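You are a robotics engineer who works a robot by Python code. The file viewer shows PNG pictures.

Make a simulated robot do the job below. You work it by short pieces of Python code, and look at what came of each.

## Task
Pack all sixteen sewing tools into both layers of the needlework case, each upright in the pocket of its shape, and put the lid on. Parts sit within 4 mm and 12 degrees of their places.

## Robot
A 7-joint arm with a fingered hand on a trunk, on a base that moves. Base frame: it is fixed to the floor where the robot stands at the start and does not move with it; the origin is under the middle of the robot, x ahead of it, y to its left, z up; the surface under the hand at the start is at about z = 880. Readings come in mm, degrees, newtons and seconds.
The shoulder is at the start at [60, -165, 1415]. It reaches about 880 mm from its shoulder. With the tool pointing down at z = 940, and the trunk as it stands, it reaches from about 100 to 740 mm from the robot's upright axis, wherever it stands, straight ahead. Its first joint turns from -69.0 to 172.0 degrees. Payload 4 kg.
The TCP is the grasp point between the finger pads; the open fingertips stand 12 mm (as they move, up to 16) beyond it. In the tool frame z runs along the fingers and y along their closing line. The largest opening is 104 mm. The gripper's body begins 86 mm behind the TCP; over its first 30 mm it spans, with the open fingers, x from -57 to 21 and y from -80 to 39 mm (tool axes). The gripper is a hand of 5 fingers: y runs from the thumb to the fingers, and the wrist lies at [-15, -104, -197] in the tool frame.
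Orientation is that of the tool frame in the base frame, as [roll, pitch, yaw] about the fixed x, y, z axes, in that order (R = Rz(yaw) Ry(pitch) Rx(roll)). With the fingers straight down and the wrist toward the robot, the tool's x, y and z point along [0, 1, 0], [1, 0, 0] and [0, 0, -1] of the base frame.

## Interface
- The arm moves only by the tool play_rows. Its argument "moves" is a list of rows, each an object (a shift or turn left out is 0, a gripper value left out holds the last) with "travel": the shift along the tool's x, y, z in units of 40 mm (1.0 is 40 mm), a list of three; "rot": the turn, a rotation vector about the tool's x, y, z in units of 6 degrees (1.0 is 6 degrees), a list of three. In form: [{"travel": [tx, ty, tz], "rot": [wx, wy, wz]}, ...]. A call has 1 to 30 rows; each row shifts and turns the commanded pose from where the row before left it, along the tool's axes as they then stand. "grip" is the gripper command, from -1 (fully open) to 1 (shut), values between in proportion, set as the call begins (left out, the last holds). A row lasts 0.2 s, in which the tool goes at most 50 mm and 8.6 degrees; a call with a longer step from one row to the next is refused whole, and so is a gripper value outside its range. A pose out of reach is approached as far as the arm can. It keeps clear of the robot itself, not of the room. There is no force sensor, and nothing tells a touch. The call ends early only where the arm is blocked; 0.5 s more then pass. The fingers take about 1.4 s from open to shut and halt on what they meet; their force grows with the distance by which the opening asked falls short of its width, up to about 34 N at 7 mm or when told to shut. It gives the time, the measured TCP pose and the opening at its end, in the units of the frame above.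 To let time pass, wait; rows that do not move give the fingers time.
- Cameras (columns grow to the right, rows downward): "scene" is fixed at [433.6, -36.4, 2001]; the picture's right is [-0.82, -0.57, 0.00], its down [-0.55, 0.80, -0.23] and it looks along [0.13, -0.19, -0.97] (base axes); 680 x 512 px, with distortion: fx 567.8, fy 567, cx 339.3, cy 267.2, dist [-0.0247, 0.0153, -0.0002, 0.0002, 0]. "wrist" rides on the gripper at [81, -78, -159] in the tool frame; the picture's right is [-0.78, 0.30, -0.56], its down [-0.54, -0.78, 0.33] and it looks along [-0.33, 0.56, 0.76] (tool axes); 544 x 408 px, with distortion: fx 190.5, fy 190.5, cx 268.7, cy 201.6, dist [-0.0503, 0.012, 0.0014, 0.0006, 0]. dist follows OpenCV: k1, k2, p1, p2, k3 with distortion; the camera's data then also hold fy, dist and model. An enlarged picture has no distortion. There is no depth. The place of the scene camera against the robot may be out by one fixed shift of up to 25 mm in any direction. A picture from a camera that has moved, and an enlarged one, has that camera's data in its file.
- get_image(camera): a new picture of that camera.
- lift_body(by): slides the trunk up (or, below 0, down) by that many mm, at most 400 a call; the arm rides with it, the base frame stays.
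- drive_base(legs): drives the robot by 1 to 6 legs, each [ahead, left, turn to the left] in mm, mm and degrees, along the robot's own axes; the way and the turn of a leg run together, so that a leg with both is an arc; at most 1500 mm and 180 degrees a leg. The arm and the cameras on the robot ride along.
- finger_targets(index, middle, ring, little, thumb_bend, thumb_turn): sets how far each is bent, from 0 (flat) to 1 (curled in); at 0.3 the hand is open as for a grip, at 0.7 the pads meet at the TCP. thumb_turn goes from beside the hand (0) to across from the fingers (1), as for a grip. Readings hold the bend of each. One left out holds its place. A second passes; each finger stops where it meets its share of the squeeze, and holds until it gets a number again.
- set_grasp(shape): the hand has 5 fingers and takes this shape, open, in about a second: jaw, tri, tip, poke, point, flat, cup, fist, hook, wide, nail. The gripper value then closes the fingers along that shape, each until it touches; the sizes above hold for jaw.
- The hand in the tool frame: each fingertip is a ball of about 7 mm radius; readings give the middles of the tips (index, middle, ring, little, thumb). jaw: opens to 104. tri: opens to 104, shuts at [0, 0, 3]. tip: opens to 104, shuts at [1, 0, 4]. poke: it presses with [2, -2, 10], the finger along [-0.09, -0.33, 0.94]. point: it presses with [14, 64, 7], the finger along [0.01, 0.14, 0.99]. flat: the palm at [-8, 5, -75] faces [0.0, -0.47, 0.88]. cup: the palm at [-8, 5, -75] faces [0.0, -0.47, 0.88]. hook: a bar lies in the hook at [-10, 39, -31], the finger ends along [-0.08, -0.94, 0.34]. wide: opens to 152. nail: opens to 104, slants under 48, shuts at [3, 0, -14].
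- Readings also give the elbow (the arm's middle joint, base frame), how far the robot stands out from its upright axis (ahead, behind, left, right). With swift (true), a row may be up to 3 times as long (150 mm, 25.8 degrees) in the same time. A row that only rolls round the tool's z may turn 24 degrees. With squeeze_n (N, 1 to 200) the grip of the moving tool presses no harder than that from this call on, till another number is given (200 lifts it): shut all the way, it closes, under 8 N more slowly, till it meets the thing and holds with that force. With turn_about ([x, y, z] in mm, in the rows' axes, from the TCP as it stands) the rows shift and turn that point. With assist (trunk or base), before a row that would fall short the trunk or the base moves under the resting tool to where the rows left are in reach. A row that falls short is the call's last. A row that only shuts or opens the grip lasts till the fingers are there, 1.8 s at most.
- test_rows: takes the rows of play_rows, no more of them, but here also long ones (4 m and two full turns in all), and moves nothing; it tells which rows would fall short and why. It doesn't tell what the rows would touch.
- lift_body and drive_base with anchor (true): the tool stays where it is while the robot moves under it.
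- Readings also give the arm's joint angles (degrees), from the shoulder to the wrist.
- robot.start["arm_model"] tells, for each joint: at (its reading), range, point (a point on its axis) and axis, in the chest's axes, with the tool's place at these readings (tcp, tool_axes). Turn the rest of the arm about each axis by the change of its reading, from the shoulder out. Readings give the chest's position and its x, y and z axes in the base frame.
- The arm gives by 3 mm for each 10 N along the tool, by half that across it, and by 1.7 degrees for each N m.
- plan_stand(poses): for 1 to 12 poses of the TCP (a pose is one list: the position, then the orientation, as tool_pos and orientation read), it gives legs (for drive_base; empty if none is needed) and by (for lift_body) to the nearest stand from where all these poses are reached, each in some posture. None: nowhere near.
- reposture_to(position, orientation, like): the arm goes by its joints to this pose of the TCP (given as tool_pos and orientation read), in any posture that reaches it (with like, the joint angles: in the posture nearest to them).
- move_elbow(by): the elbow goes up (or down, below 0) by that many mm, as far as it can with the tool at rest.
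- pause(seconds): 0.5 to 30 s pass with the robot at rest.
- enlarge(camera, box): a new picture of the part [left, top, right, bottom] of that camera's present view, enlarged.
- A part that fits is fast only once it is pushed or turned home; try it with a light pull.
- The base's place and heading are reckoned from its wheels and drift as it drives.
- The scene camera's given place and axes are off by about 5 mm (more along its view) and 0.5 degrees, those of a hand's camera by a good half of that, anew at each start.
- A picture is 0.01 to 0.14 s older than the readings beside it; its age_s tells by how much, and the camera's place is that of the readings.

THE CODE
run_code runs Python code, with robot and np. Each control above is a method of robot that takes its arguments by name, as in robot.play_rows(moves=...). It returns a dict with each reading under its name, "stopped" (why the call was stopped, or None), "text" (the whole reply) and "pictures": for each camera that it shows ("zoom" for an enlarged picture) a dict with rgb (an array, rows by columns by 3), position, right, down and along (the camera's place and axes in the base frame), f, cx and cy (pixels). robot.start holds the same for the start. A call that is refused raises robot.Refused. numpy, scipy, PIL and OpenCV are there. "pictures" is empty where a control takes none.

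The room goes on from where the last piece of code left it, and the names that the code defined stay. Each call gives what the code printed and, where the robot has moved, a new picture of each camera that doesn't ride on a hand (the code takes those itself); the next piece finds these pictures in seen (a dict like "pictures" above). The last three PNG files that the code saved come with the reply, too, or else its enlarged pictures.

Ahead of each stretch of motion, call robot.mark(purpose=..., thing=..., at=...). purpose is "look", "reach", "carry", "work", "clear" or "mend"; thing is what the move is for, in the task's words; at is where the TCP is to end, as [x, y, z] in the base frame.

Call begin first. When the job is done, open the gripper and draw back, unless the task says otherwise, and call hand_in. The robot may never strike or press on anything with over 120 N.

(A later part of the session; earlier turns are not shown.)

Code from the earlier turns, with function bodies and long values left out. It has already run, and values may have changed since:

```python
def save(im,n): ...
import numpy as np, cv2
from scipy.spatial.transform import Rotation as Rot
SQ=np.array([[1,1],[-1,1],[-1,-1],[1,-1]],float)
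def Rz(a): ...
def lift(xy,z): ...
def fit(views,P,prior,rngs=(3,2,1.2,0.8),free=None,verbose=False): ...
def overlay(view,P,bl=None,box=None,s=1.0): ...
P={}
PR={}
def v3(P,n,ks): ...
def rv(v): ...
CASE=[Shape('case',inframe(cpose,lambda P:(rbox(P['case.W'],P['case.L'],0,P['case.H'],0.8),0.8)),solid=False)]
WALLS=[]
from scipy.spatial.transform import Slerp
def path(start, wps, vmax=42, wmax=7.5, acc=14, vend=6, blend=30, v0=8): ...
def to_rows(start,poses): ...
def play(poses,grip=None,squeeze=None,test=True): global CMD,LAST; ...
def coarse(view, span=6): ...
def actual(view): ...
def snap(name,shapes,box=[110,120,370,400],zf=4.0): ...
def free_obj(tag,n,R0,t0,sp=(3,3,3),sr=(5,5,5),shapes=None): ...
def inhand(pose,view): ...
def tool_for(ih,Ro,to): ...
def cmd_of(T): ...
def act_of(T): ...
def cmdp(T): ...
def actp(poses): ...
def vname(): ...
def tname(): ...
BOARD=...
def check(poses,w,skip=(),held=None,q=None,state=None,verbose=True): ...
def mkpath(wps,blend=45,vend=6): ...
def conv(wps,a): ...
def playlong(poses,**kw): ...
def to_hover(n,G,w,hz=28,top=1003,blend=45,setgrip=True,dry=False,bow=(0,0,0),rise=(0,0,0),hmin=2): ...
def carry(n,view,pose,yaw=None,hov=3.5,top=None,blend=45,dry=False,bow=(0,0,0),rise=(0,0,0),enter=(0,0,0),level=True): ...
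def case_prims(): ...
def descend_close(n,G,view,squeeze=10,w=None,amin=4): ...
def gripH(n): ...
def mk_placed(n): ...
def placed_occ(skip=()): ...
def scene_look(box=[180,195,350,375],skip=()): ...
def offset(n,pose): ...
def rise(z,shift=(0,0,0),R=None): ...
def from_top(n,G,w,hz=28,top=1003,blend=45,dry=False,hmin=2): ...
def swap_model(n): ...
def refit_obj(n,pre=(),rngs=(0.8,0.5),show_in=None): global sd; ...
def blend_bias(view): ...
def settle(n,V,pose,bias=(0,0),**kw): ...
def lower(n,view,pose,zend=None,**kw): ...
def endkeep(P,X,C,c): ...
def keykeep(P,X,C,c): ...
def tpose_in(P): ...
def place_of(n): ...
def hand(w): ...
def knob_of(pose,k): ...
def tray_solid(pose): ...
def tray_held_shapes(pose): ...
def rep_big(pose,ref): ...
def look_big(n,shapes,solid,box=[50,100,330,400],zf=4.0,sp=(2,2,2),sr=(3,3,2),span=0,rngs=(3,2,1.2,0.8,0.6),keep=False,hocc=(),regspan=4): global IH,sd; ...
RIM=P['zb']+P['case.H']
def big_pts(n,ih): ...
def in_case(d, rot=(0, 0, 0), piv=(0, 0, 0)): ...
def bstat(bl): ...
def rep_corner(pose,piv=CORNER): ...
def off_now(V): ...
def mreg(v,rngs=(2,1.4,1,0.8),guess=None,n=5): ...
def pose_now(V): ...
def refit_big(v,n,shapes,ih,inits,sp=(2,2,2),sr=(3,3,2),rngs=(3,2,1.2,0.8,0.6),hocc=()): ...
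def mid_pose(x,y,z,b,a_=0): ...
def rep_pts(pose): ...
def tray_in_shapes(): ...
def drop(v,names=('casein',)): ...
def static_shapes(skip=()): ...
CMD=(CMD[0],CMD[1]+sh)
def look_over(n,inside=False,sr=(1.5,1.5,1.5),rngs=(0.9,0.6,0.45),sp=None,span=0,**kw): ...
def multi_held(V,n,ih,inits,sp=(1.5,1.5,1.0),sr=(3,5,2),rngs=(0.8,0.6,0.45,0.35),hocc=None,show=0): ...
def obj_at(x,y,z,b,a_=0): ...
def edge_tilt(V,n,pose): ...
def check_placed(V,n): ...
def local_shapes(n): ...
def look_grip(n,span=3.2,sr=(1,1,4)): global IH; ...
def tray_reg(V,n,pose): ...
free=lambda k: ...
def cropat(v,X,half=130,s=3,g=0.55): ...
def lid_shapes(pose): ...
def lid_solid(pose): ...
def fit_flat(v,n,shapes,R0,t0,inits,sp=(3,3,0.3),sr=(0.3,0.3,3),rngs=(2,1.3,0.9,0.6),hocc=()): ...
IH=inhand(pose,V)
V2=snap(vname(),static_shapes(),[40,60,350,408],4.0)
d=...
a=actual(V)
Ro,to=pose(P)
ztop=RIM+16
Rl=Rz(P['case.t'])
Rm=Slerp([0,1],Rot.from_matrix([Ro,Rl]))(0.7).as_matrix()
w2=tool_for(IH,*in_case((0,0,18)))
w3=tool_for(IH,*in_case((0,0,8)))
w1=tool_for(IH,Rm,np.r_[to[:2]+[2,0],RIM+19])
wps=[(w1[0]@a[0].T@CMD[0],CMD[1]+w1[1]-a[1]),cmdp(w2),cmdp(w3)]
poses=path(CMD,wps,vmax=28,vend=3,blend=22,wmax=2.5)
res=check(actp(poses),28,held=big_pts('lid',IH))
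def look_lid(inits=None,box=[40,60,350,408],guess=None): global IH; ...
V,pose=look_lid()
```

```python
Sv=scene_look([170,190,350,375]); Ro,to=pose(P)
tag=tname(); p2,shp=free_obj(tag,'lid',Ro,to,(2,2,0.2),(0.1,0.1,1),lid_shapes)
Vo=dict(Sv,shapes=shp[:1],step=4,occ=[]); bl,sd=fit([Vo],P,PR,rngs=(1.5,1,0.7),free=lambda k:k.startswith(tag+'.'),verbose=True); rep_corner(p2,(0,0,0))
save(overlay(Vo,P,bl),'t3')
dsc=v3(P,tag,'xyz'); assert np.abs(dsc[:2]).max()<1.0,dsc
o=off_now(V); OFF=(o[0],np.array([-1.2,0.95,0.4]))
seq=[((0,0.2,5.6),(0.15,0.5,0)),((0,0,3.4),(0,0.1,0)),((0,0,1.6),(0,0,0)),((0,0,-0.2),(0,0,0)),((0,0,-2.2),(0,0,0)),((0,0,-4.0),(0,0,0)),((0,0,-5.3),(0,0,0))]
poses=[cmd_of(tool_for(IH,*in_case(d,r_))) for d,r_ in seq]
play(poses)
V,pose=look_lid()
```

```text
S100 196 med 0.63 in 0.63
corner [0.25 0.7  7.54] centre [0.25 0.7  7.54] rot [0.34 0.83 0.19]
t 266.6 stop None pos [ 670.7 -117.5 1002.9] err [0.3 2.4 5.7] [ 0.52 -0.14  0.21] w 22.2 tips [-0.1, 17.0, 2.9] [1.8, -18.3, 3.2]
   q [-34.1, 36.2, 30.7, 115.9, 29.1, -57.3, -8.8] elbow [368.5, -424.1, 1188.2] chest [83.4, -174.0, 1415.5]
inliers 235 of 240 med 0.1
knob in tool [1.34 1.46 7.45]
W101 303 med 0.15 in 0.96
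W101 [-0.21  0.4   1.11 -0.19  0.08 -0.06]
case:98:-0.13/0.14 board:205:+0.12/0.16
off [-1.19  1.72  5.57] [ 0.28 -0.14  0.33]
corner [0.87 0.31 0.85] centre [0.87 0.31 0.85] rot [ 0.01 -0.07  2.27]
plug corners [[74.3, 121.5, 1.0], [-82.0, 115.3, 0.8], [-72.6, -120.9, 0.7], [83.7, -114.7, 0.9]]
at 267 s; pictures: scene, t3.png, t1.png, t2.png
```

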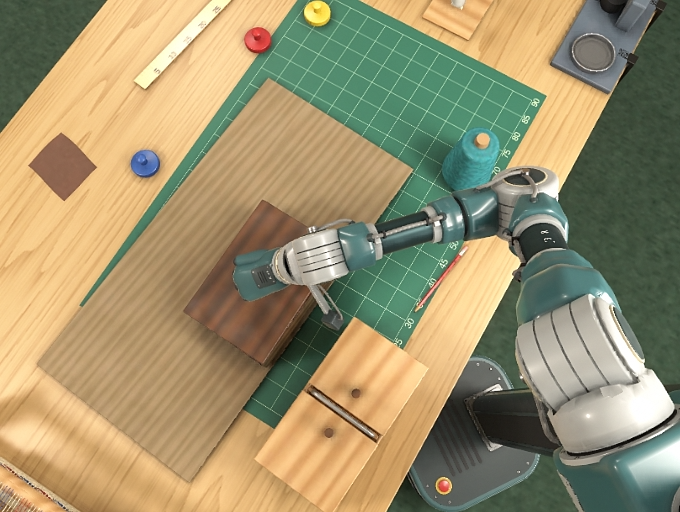

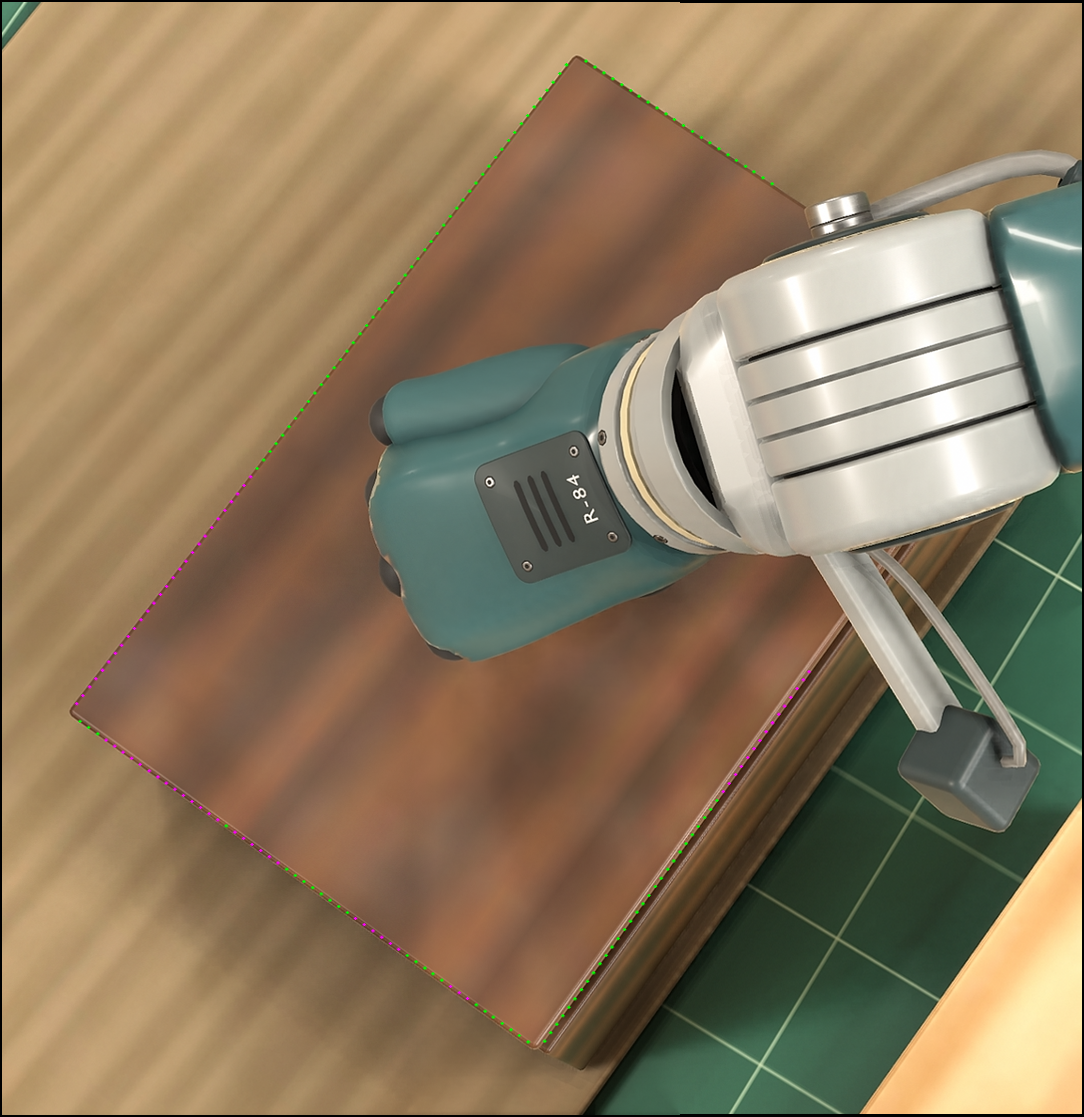

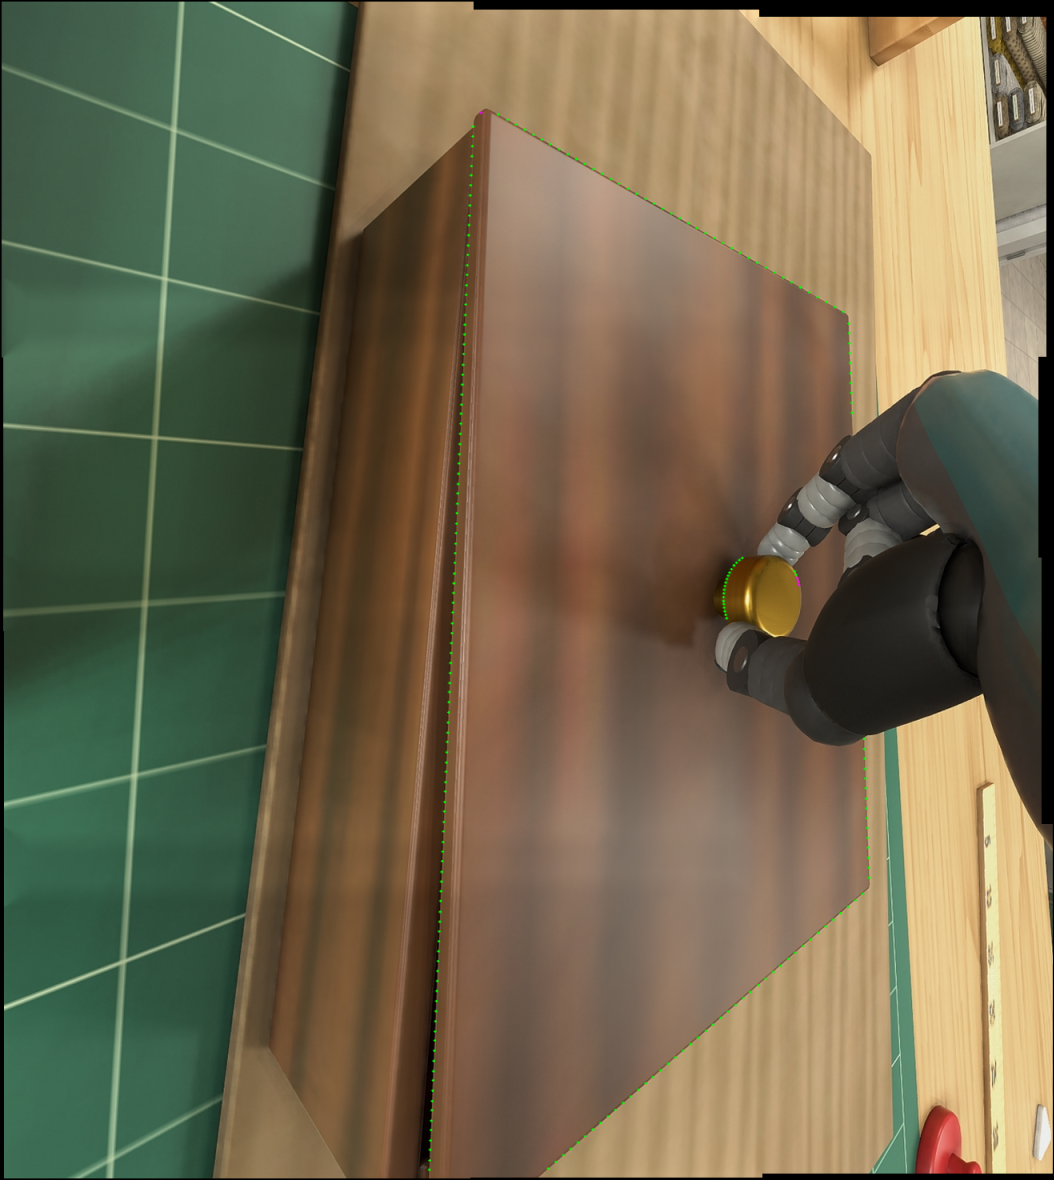

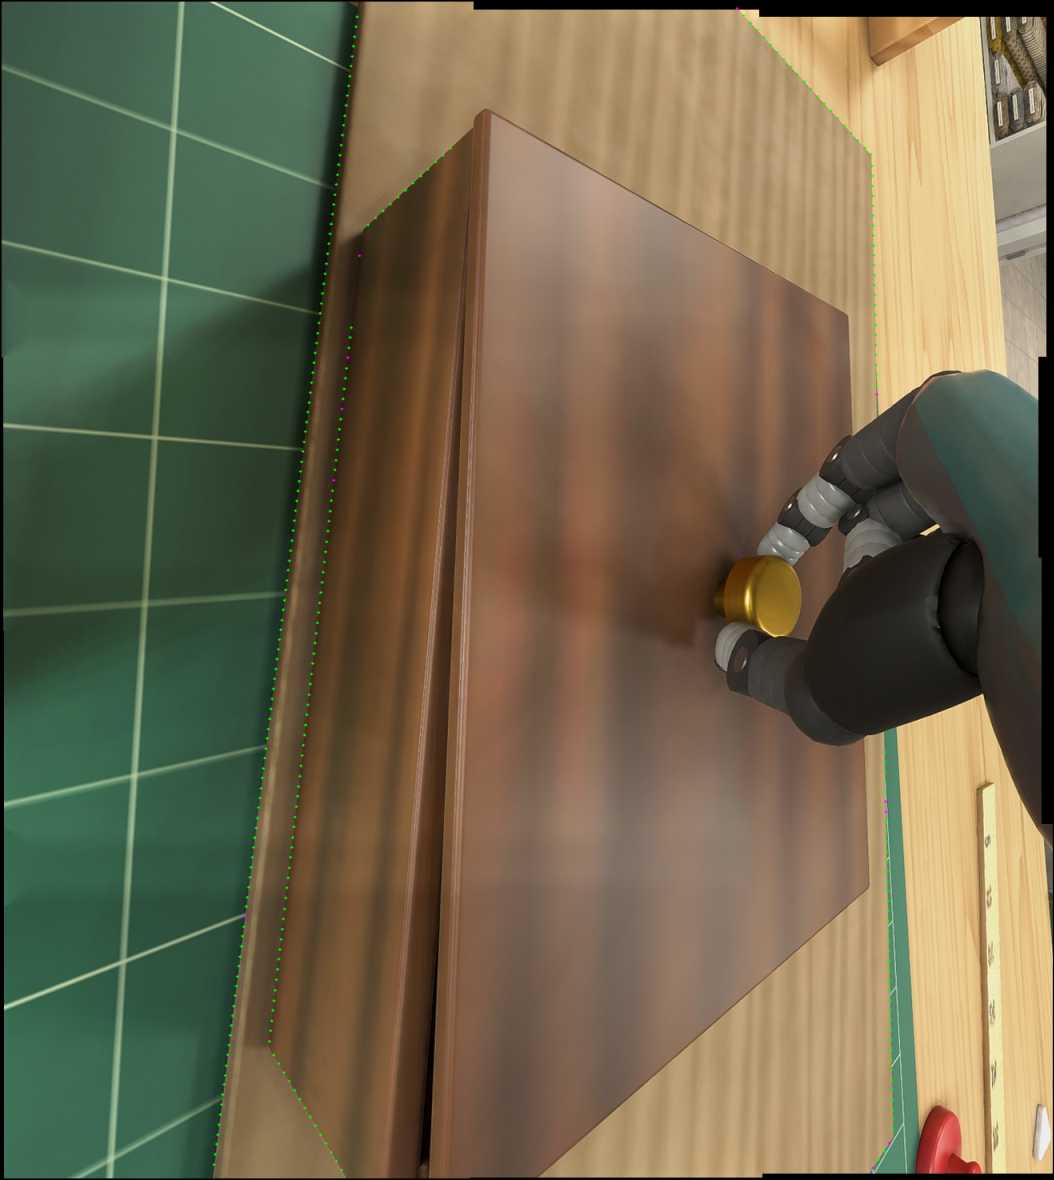

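```python
T=act_of(CMD); R_,t_=in_case((0,0,-5.3)); IHfree=(T[0].T@R_,T[0].T@(t_-T[1])); IHload=IH; IH=IHfree
PC=(-79.0,-119.0,0.0); OFF=(OFF[0],np.array([-1.2,1.2,0.4]))
seq=[((0,0,-2.0),(0,0,0)),((0.2,0.2,1.4),(0,0,0)),((0.6,0.6,2.6),(0.3,-1.0,0)),((1.0,1.0,2.8),(0.6,-2.0,0)),((1.0,1.0,2.6),(0.7,-2.5,0))]
poses=[cmd_of(tool_for(IH,*in_case(d,r_,PC))) for d,r_ in seq]
robot.mark(purpose='mend',thing='lid',at=act_of(poses[-1])[1].round().tolist())
play(poses)
def rep_plug(pose):
    Ro,to=pose(P); Rc,tc=in_case((0,0,0)); print('plug(158x238) corners',(Rc.T@(Ro@lift(SQ*[79,119],0).T+(to-tc)[:,None])).T.round(1).tolist())
V,pose=look_lid(inits=[(0,0,0,aa,bb,c) for aa,bb in ((0,0),(-1,1),(1,-1)) for c in (-1.2,0,1.2,2.4)]); rep_plug(pose)
```

```text
t 267.8 stop None pos [ 670.6 -119.8 1010.7] err [ 0.9 -0.2  0.8] [0.09 0.1  0.17] w 22.3 tips [0.4, 17.3, 3.3] [1.8, -18.3, 3.2]
   q [-35.0, 34.9, 31.5, 118.1, 26.6, -56.8, -8.4] elbow [360.1, -425.0, 1180.7] chest [85.6, -173.5, 1416.0]
inliers 232 of 241 med 0.13
knob in tool [1.31 1.48 8.06]
W102 294 med 0.14 in 0.98
W102 [ 0.32  0.05 -0.79 -0.1   0.11 -0.11]
case:102:-0.12/0.17 board:192:+0.10/0.13
off [-1.33  0.54  0.49] [-0.18  0.1   0.25]
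corner [ 1.35 -1.05  8.03] centre [ 1.35 -1.05  8.03] rot [-0.77 -1.68  4.04]
plug corners [[71.0, 122.4, 8.6], [-84.9, 111.3, 4.1], [-68.3, -124.5, 7.5], [87.6, -113.4, 12.0]]
plug(158x238) corners [[71.8, 123.2, 8.6], [-85.8, 112.1, 4.0], [-69.1, -125.3, 7.5], [88.5, -114.2, 12.0]]
at 268 s; pictures: scene, t1.png, t2.png
```

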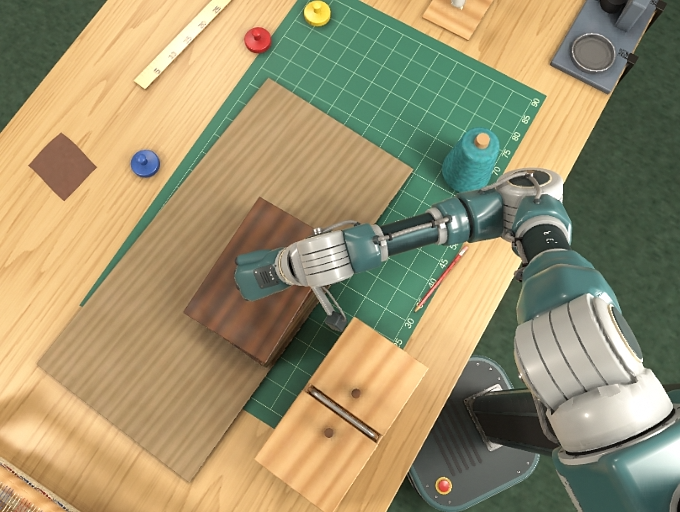

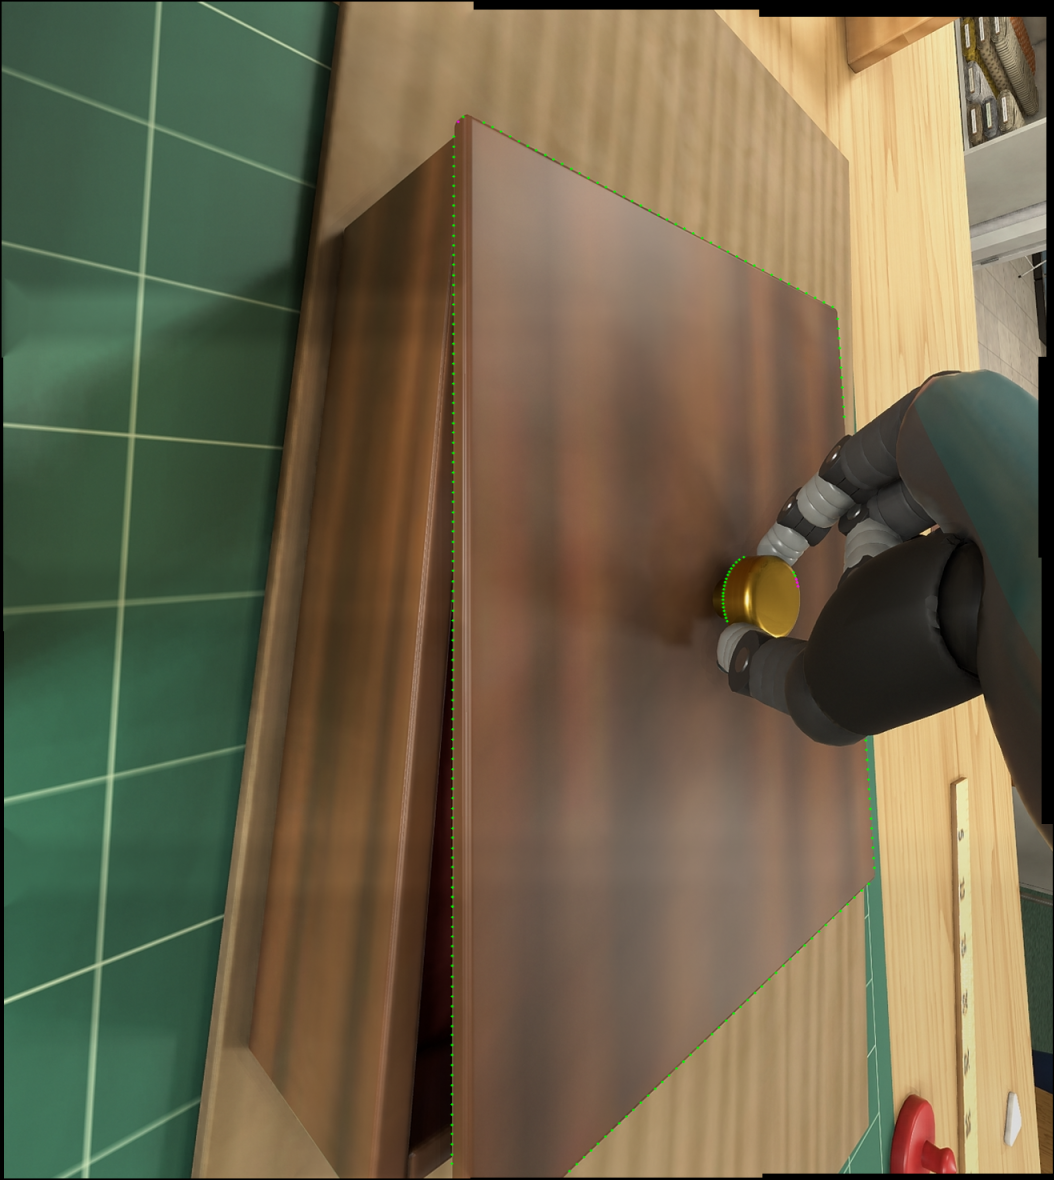

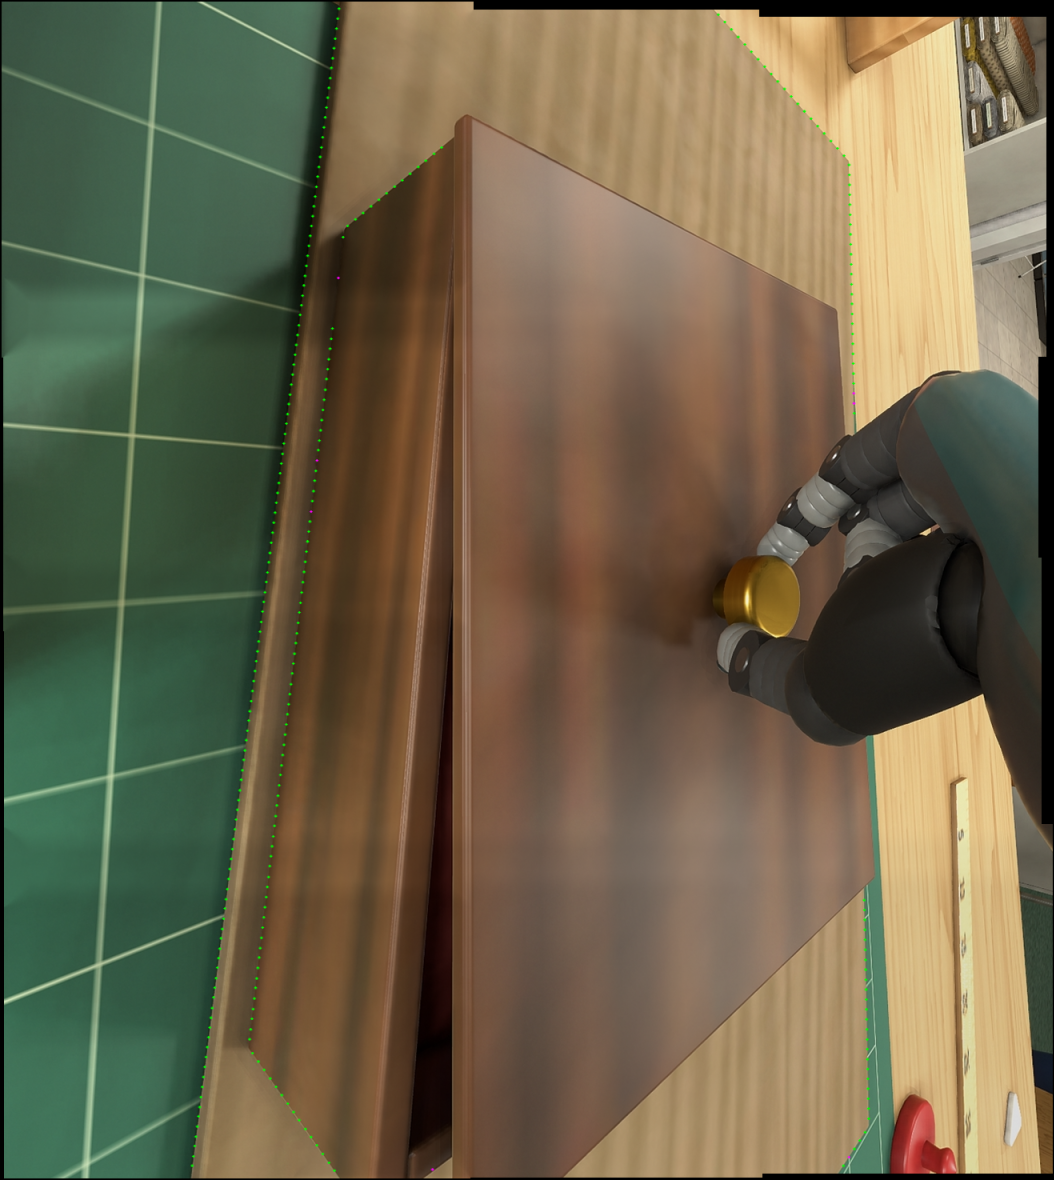

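```python
o=off_now(V); OFF=(o[0],np.array([-1.3,0.7,0.45]))
Ro,to=pose(P); Rt,tt=in_case((1.0,1.0,2.8),(0.7,-2.5,0),PC)
sl=Slerp([0,1],Rot.from_matrix([Ro,Rt])); seq=[(sl(s).as_matrix(),to+s*(tt-to)) for s in (0.15,0.45,0.75,0.93,1.0)]
poses=[cmd_of(tool_for(IH,*x)) for x in seq]
robot.mark(purpose='mend',thing='lid',at=act_of(poses[-1])[1].round().tolist())
play(poses)
V,pose=look_lid(); rep_plug(pose); rep_corner(pose,PC)
```

```text
t 269.0 stop None pos [ 667.6 -118.3 1010.7] err [-1.1  0.2  1.2] [ 0.08 -0.29  0.4 ] w 22.3 tips [0.4, 17.3, 3.3] [0.5, -17.6, 2.6]
   q [-33.6, 32.0, 31.3, 119.0, 22.3, -57.5, -5.5] elbow [347.9, -417.8, 1169.8] chest [85.5, -173.4, 1416.0]
inliers 231 of 243 med 0.1
knob in tool [1.23 1.47 8.12]
W103 292 med 0.14 in 0.99
W103 [-0.99  0.63 -0.38 -0.18  0.08 -0.05]
case:110:-0.06/0.17 board:182:+0.06/0.12
off [-2.02  0.44  1.01] [-0.26 -0.17  0.51]
corner [0.2  0.6  8.24] centre [0.2  0.6  8.24] rot [ 0.59 -2.33  0.46]
plug corners [[77.4, 119.4, 12.6], [-78.9, 118.2, 6.3], [-77.0, -118.2, 3.9], [79.3, -117.0, 10.2]]
plug(158x238) corners [[78.2, 120.2, 12.7], [-79.7, 119.0, 6.2], [-77.8, -119.0, 3.8], [80.1, -117.8, 10.3]]
corner [ 1.24 -0.01  3.83] centre [0.2  0.6  8.24] rot [ 0.59 -2.33  0.46]
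at 269 s; pictures: scene, t1.png, t2.png
```

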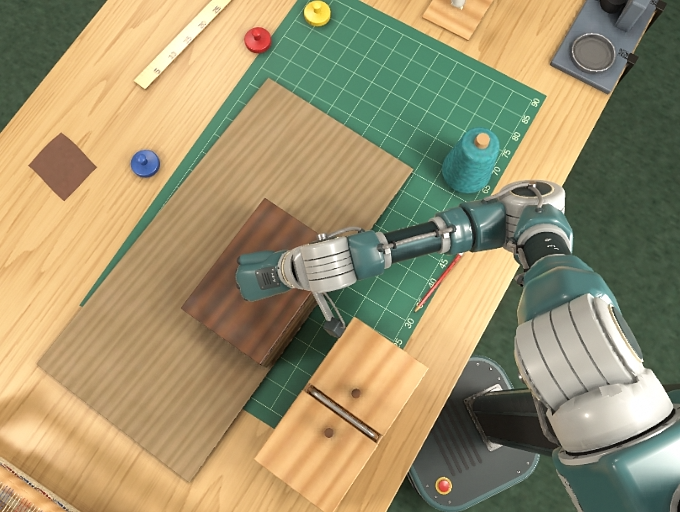

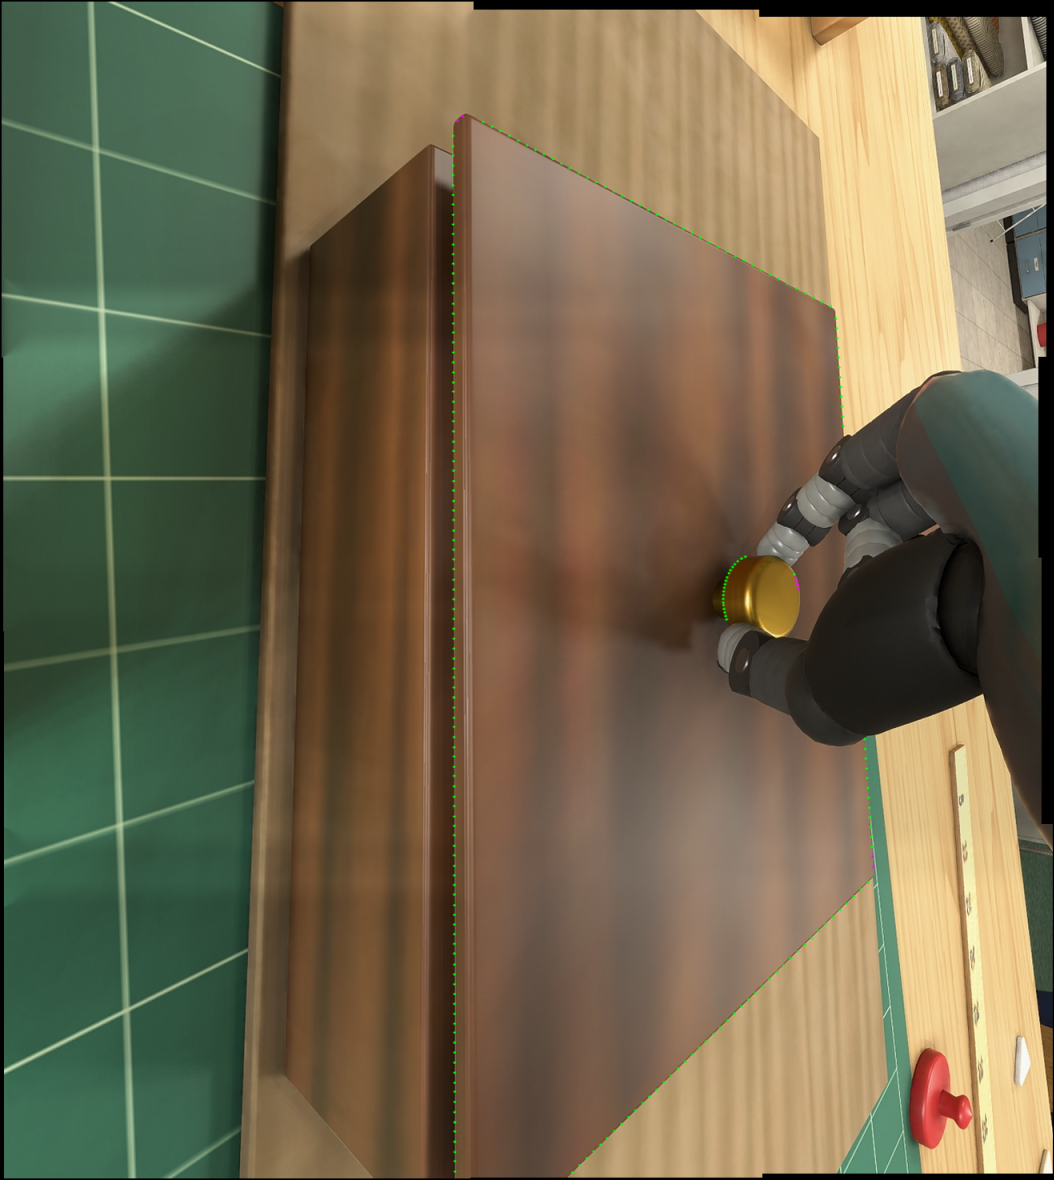

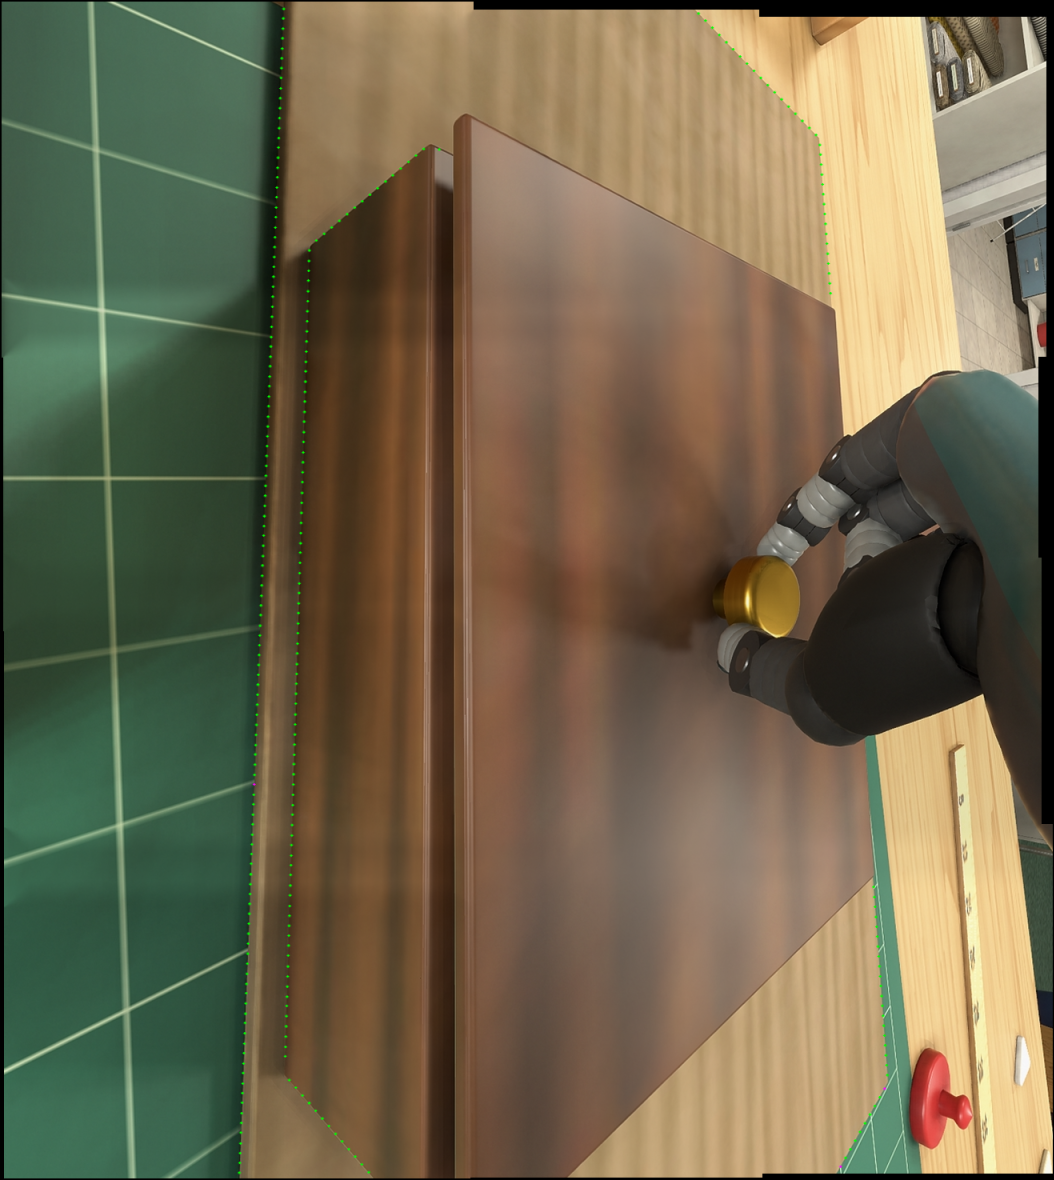

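```python
o=off_now(V); OFF=(rv([-0.22,-0.08,0.42]),np.array([-1.75,0.55,0.8]))
seq=[((1.6,0.8,2.4),(0.8,-2.55,0)),((1.6,0.9,0.8),(0.85,-2.6,0)),((1.6,0.8,-0.8),(0.85,-2.6,0)),((1.6,-0.2,-1.7),(0.85,-2.6,0)),((1.5,-0.55,-2.3),(0.75,-2.6,0)),((1.4,-0.55,-3.0),(0.5,-2.6,0)),((0.9,-0.45,-3.6),(0.2,-2.6,0))]
poses=[cmd_of(tool_for(IH,*in_case(d,r_,PC))) for d,r_ in seq]
robot.mark(purpose='carry',thing='lid',at=act_of(poses[-1])[1].round().tolist())
play(poses)
V,pose=look_lid(); rep_plug(pose); rep_corner(pose,PC)
```

```text
t 270.7 stop None pos [ 669.5 -120.  1002.5] err [ 0.6 -0.6  0.6] [ 0.33 -0.31  0.21] w 22.3 tips [0.4, 17.3, 3.3] [0.5, -17.6, 2.6]
   q [-33.3, 31.0, 30.5, 118.1, 20.5, -56.3, -5.3] elbow [344.2, -415.4, 1168.0] chest [85.6, -173.4, 1416.0]
inliers 203 of 240 med 0.19
knob in tool [0.97 1.34 8.49]
W104 306 med 0.15 in 0.99
W104 [-0.32  0.65  0.7  -0.11  0.04 -0.02]
case:111:-0.04/0.17 board:195:+0.05/0.15
off [-1.28  0.02  0.76] [ 0.2  -0.29  0.41]
corner [ 1.75 -1.08  0.13] centre [ 1.75 -1.08  0.13] rot [ 0.56 -3.02  0.11]
plug corners [[79.6, 117.2, 5.4], [-76.6, 117.0, -2.8], [-76.1, -119.4, -5.1], [80.1, -119.1, 3.1]]
plug(158x238) corners [[80.4, 118.0, 5.5], [-77.4, 117.8, -2.9], [-76.9, -120.2, -5.2], [80.9, -119.9, 3.1]]
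corner [ 2.11 -1.2  -5.2 ] centre [ 1.75 -1.08  0.13] rot [ 0.56 -3.02  0.11]
at 271 s; pictures: scene, t1.png, t2.png
```

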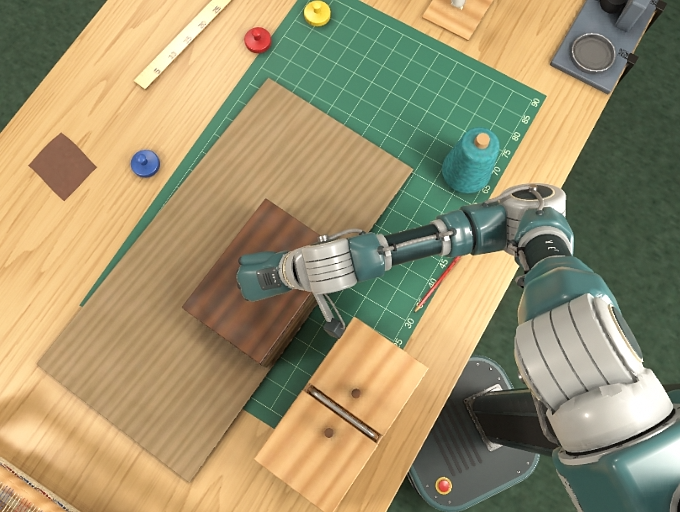

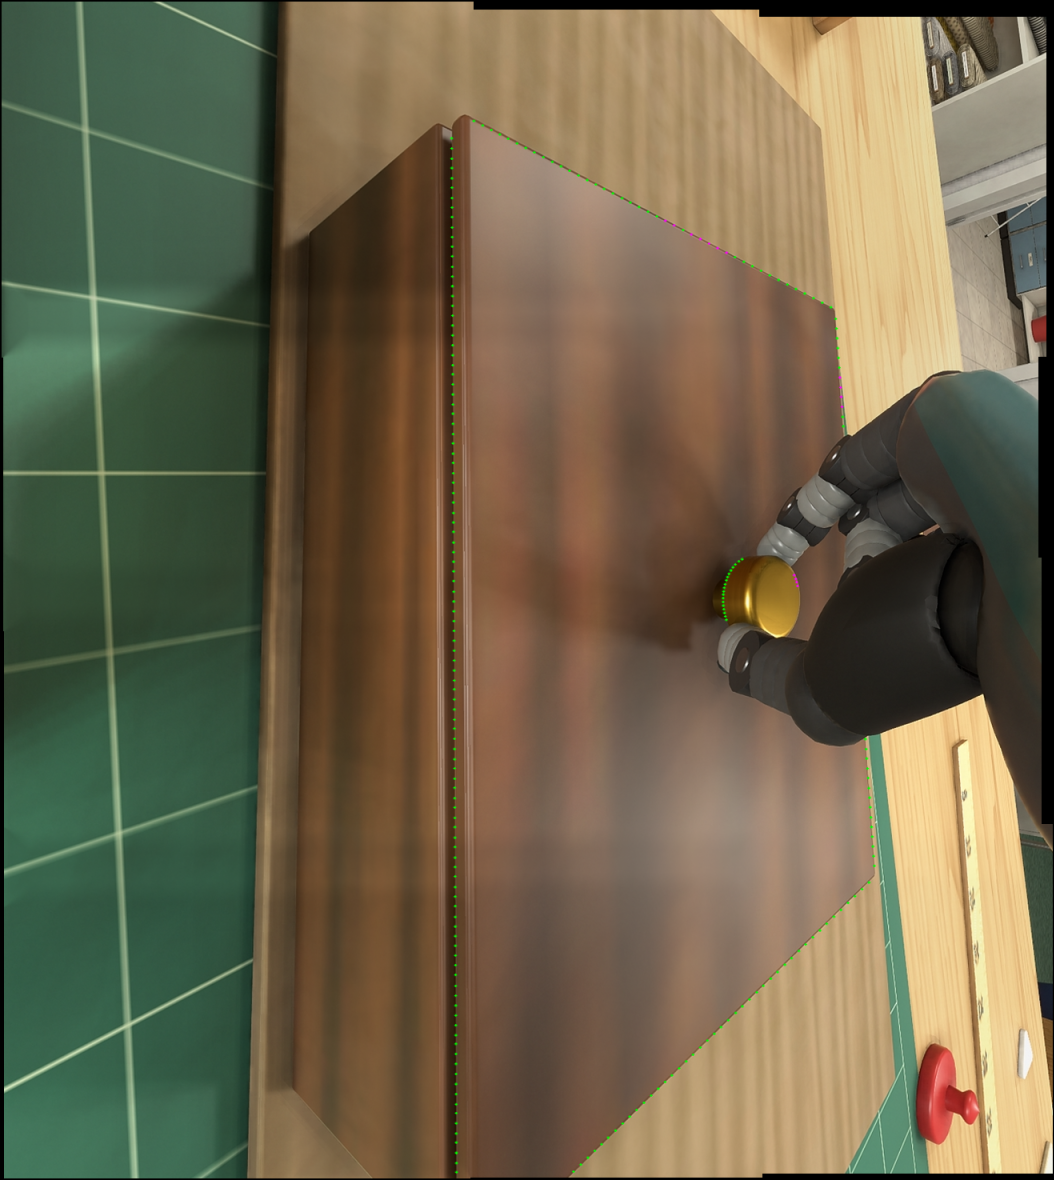

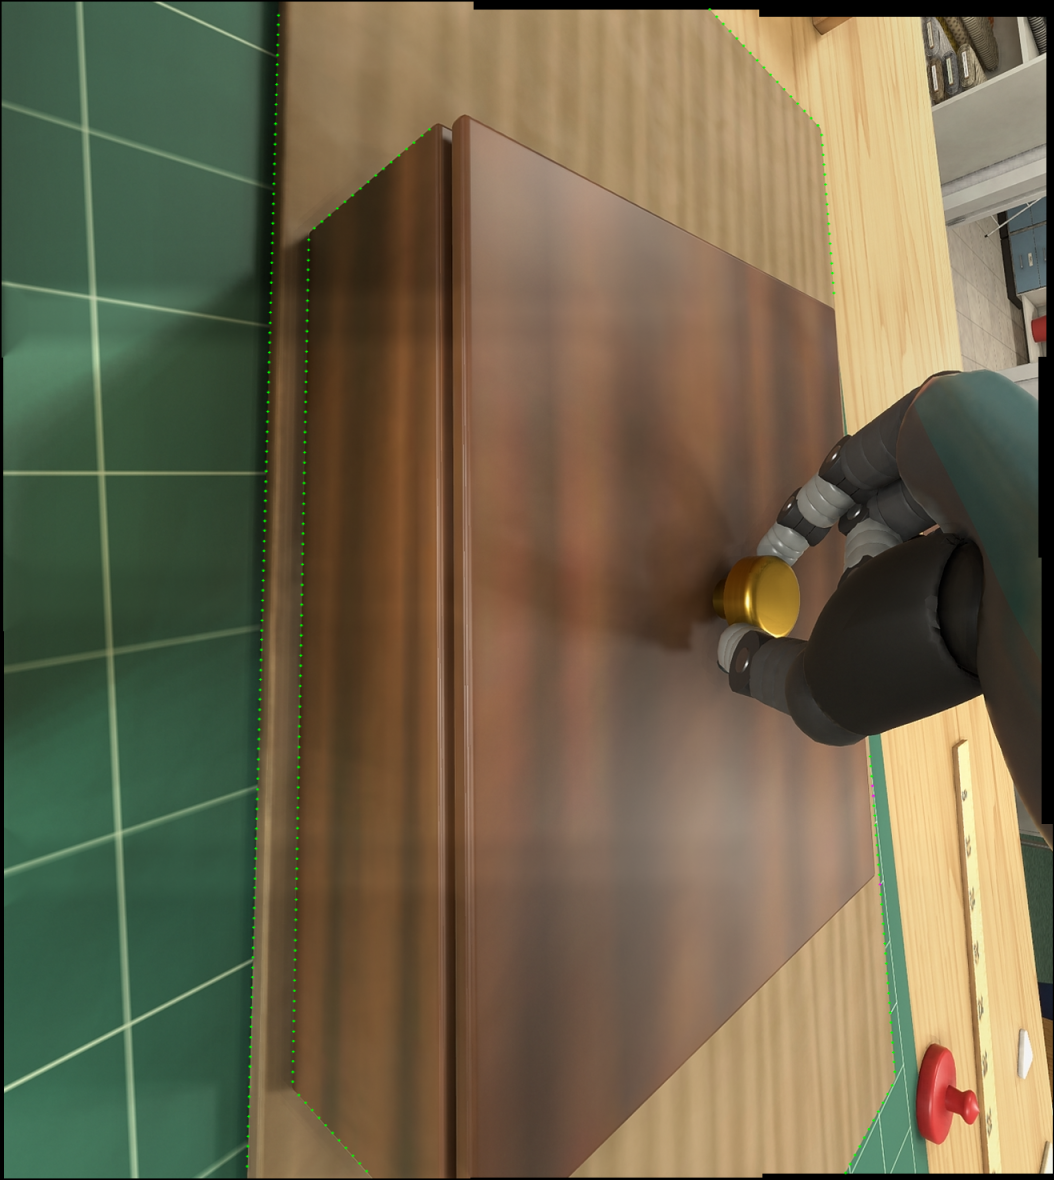

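```python
T=act_of(CMD); R_,t_=in_case(*seq[-1],PC); IH103=(T[0].T@R_,T[0].T@(t_-T[1]))
IH=(Slerp([0,1],Rot.from_matrix([IH103[0],IH[0]]))(0.4).as_matrix(),0.6*IH103[1]+0.4*IH[1])
OFF=(rv([0.05,-0.22,0.44]),np.array([-1.5,0.22,0.8]))
seq=[((0.4,-0.3,-4.1),(0.3,-2.8,0)),((-0.7,-0.1,-4.0),(0.1,-2.6,0)),((-0.9,0,-4.0),(0,-2.0,0)),((-0.9,0,-4.1),(0,-1.4,0)),((-0.7,0,-4.3),(0,-0.7,0)),((-0.2,0,-4.7),(0,-0.2,0)),((0,0,-5.1),(0,0,0))]
poses=[cmd_of(tool_for(IH,*in_case(d,r_,PC))) for d,r_ in seq]
robot.mark(purpose='carry',thing='lid',at=act_of(poses[-1])[1].round().tolist())
play(poses)
V,pose=look_lid(inits=[(0,0,0,aa,bb,c) for aa,bb in ((0,0),(-1,1),(1,-1),(0,-2)) for c in (-1,0,1)]); rep_plug(pose); rep_corner(pose,PC)
```

```text
t 272.3 stop None pos [ 669.7 -117.   998.6] err [0.3 1.4 2. ] [ 0.04 -0.38  0.26] w 22.3 tips [0.4, 17.3, 3.3] [0.5, -17.6, 2.6]
   q [-32.1, 32.8, 30.0, 116.6, 23.3, -58.5, -5.3] elbow [357.8, -410.8, 1169.4] chest [85.7, -173.4, 1416.0]
inliers 155 of 242 med 0.35
knob in tool [1.14 1.2  8.38]
W105 313 med 0.16 in 0.98
W105 [-0.61 -0.21  0.72  0.07 -0.04 -0.05]
case:106:-0.07/0.19 board:207:+0.06/0.14
off [-1.6   1.05  1.6 ] [ 0.05 -0.44  0.43]
corner [ 0.05  0.52 -4.4 ] centre [ 0.05  0.52 -4.4 ] rot [-0.24 -0.42  0.35]
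plug corners [[77.5, 119.2, -4.3], [-78.9, 118.2, -5.5], [-77.4, -118.1, -4.5], [79.0, -117.2, -3.3]]
plug(158x238) corners [[78.3, 120.0, -4.3], [-79.7, 119.0, -5.5], [-78.2, -119.0, -4.5], [79.8, -118.0, -3.3]]
corner [ 0.77  0.05 -4.46] centre [ 0.05  0.52 -4.4 ] rot [-0.24 -0.42  0.35]
at 272 s; pictures: scene, t1.png, t2.png
```

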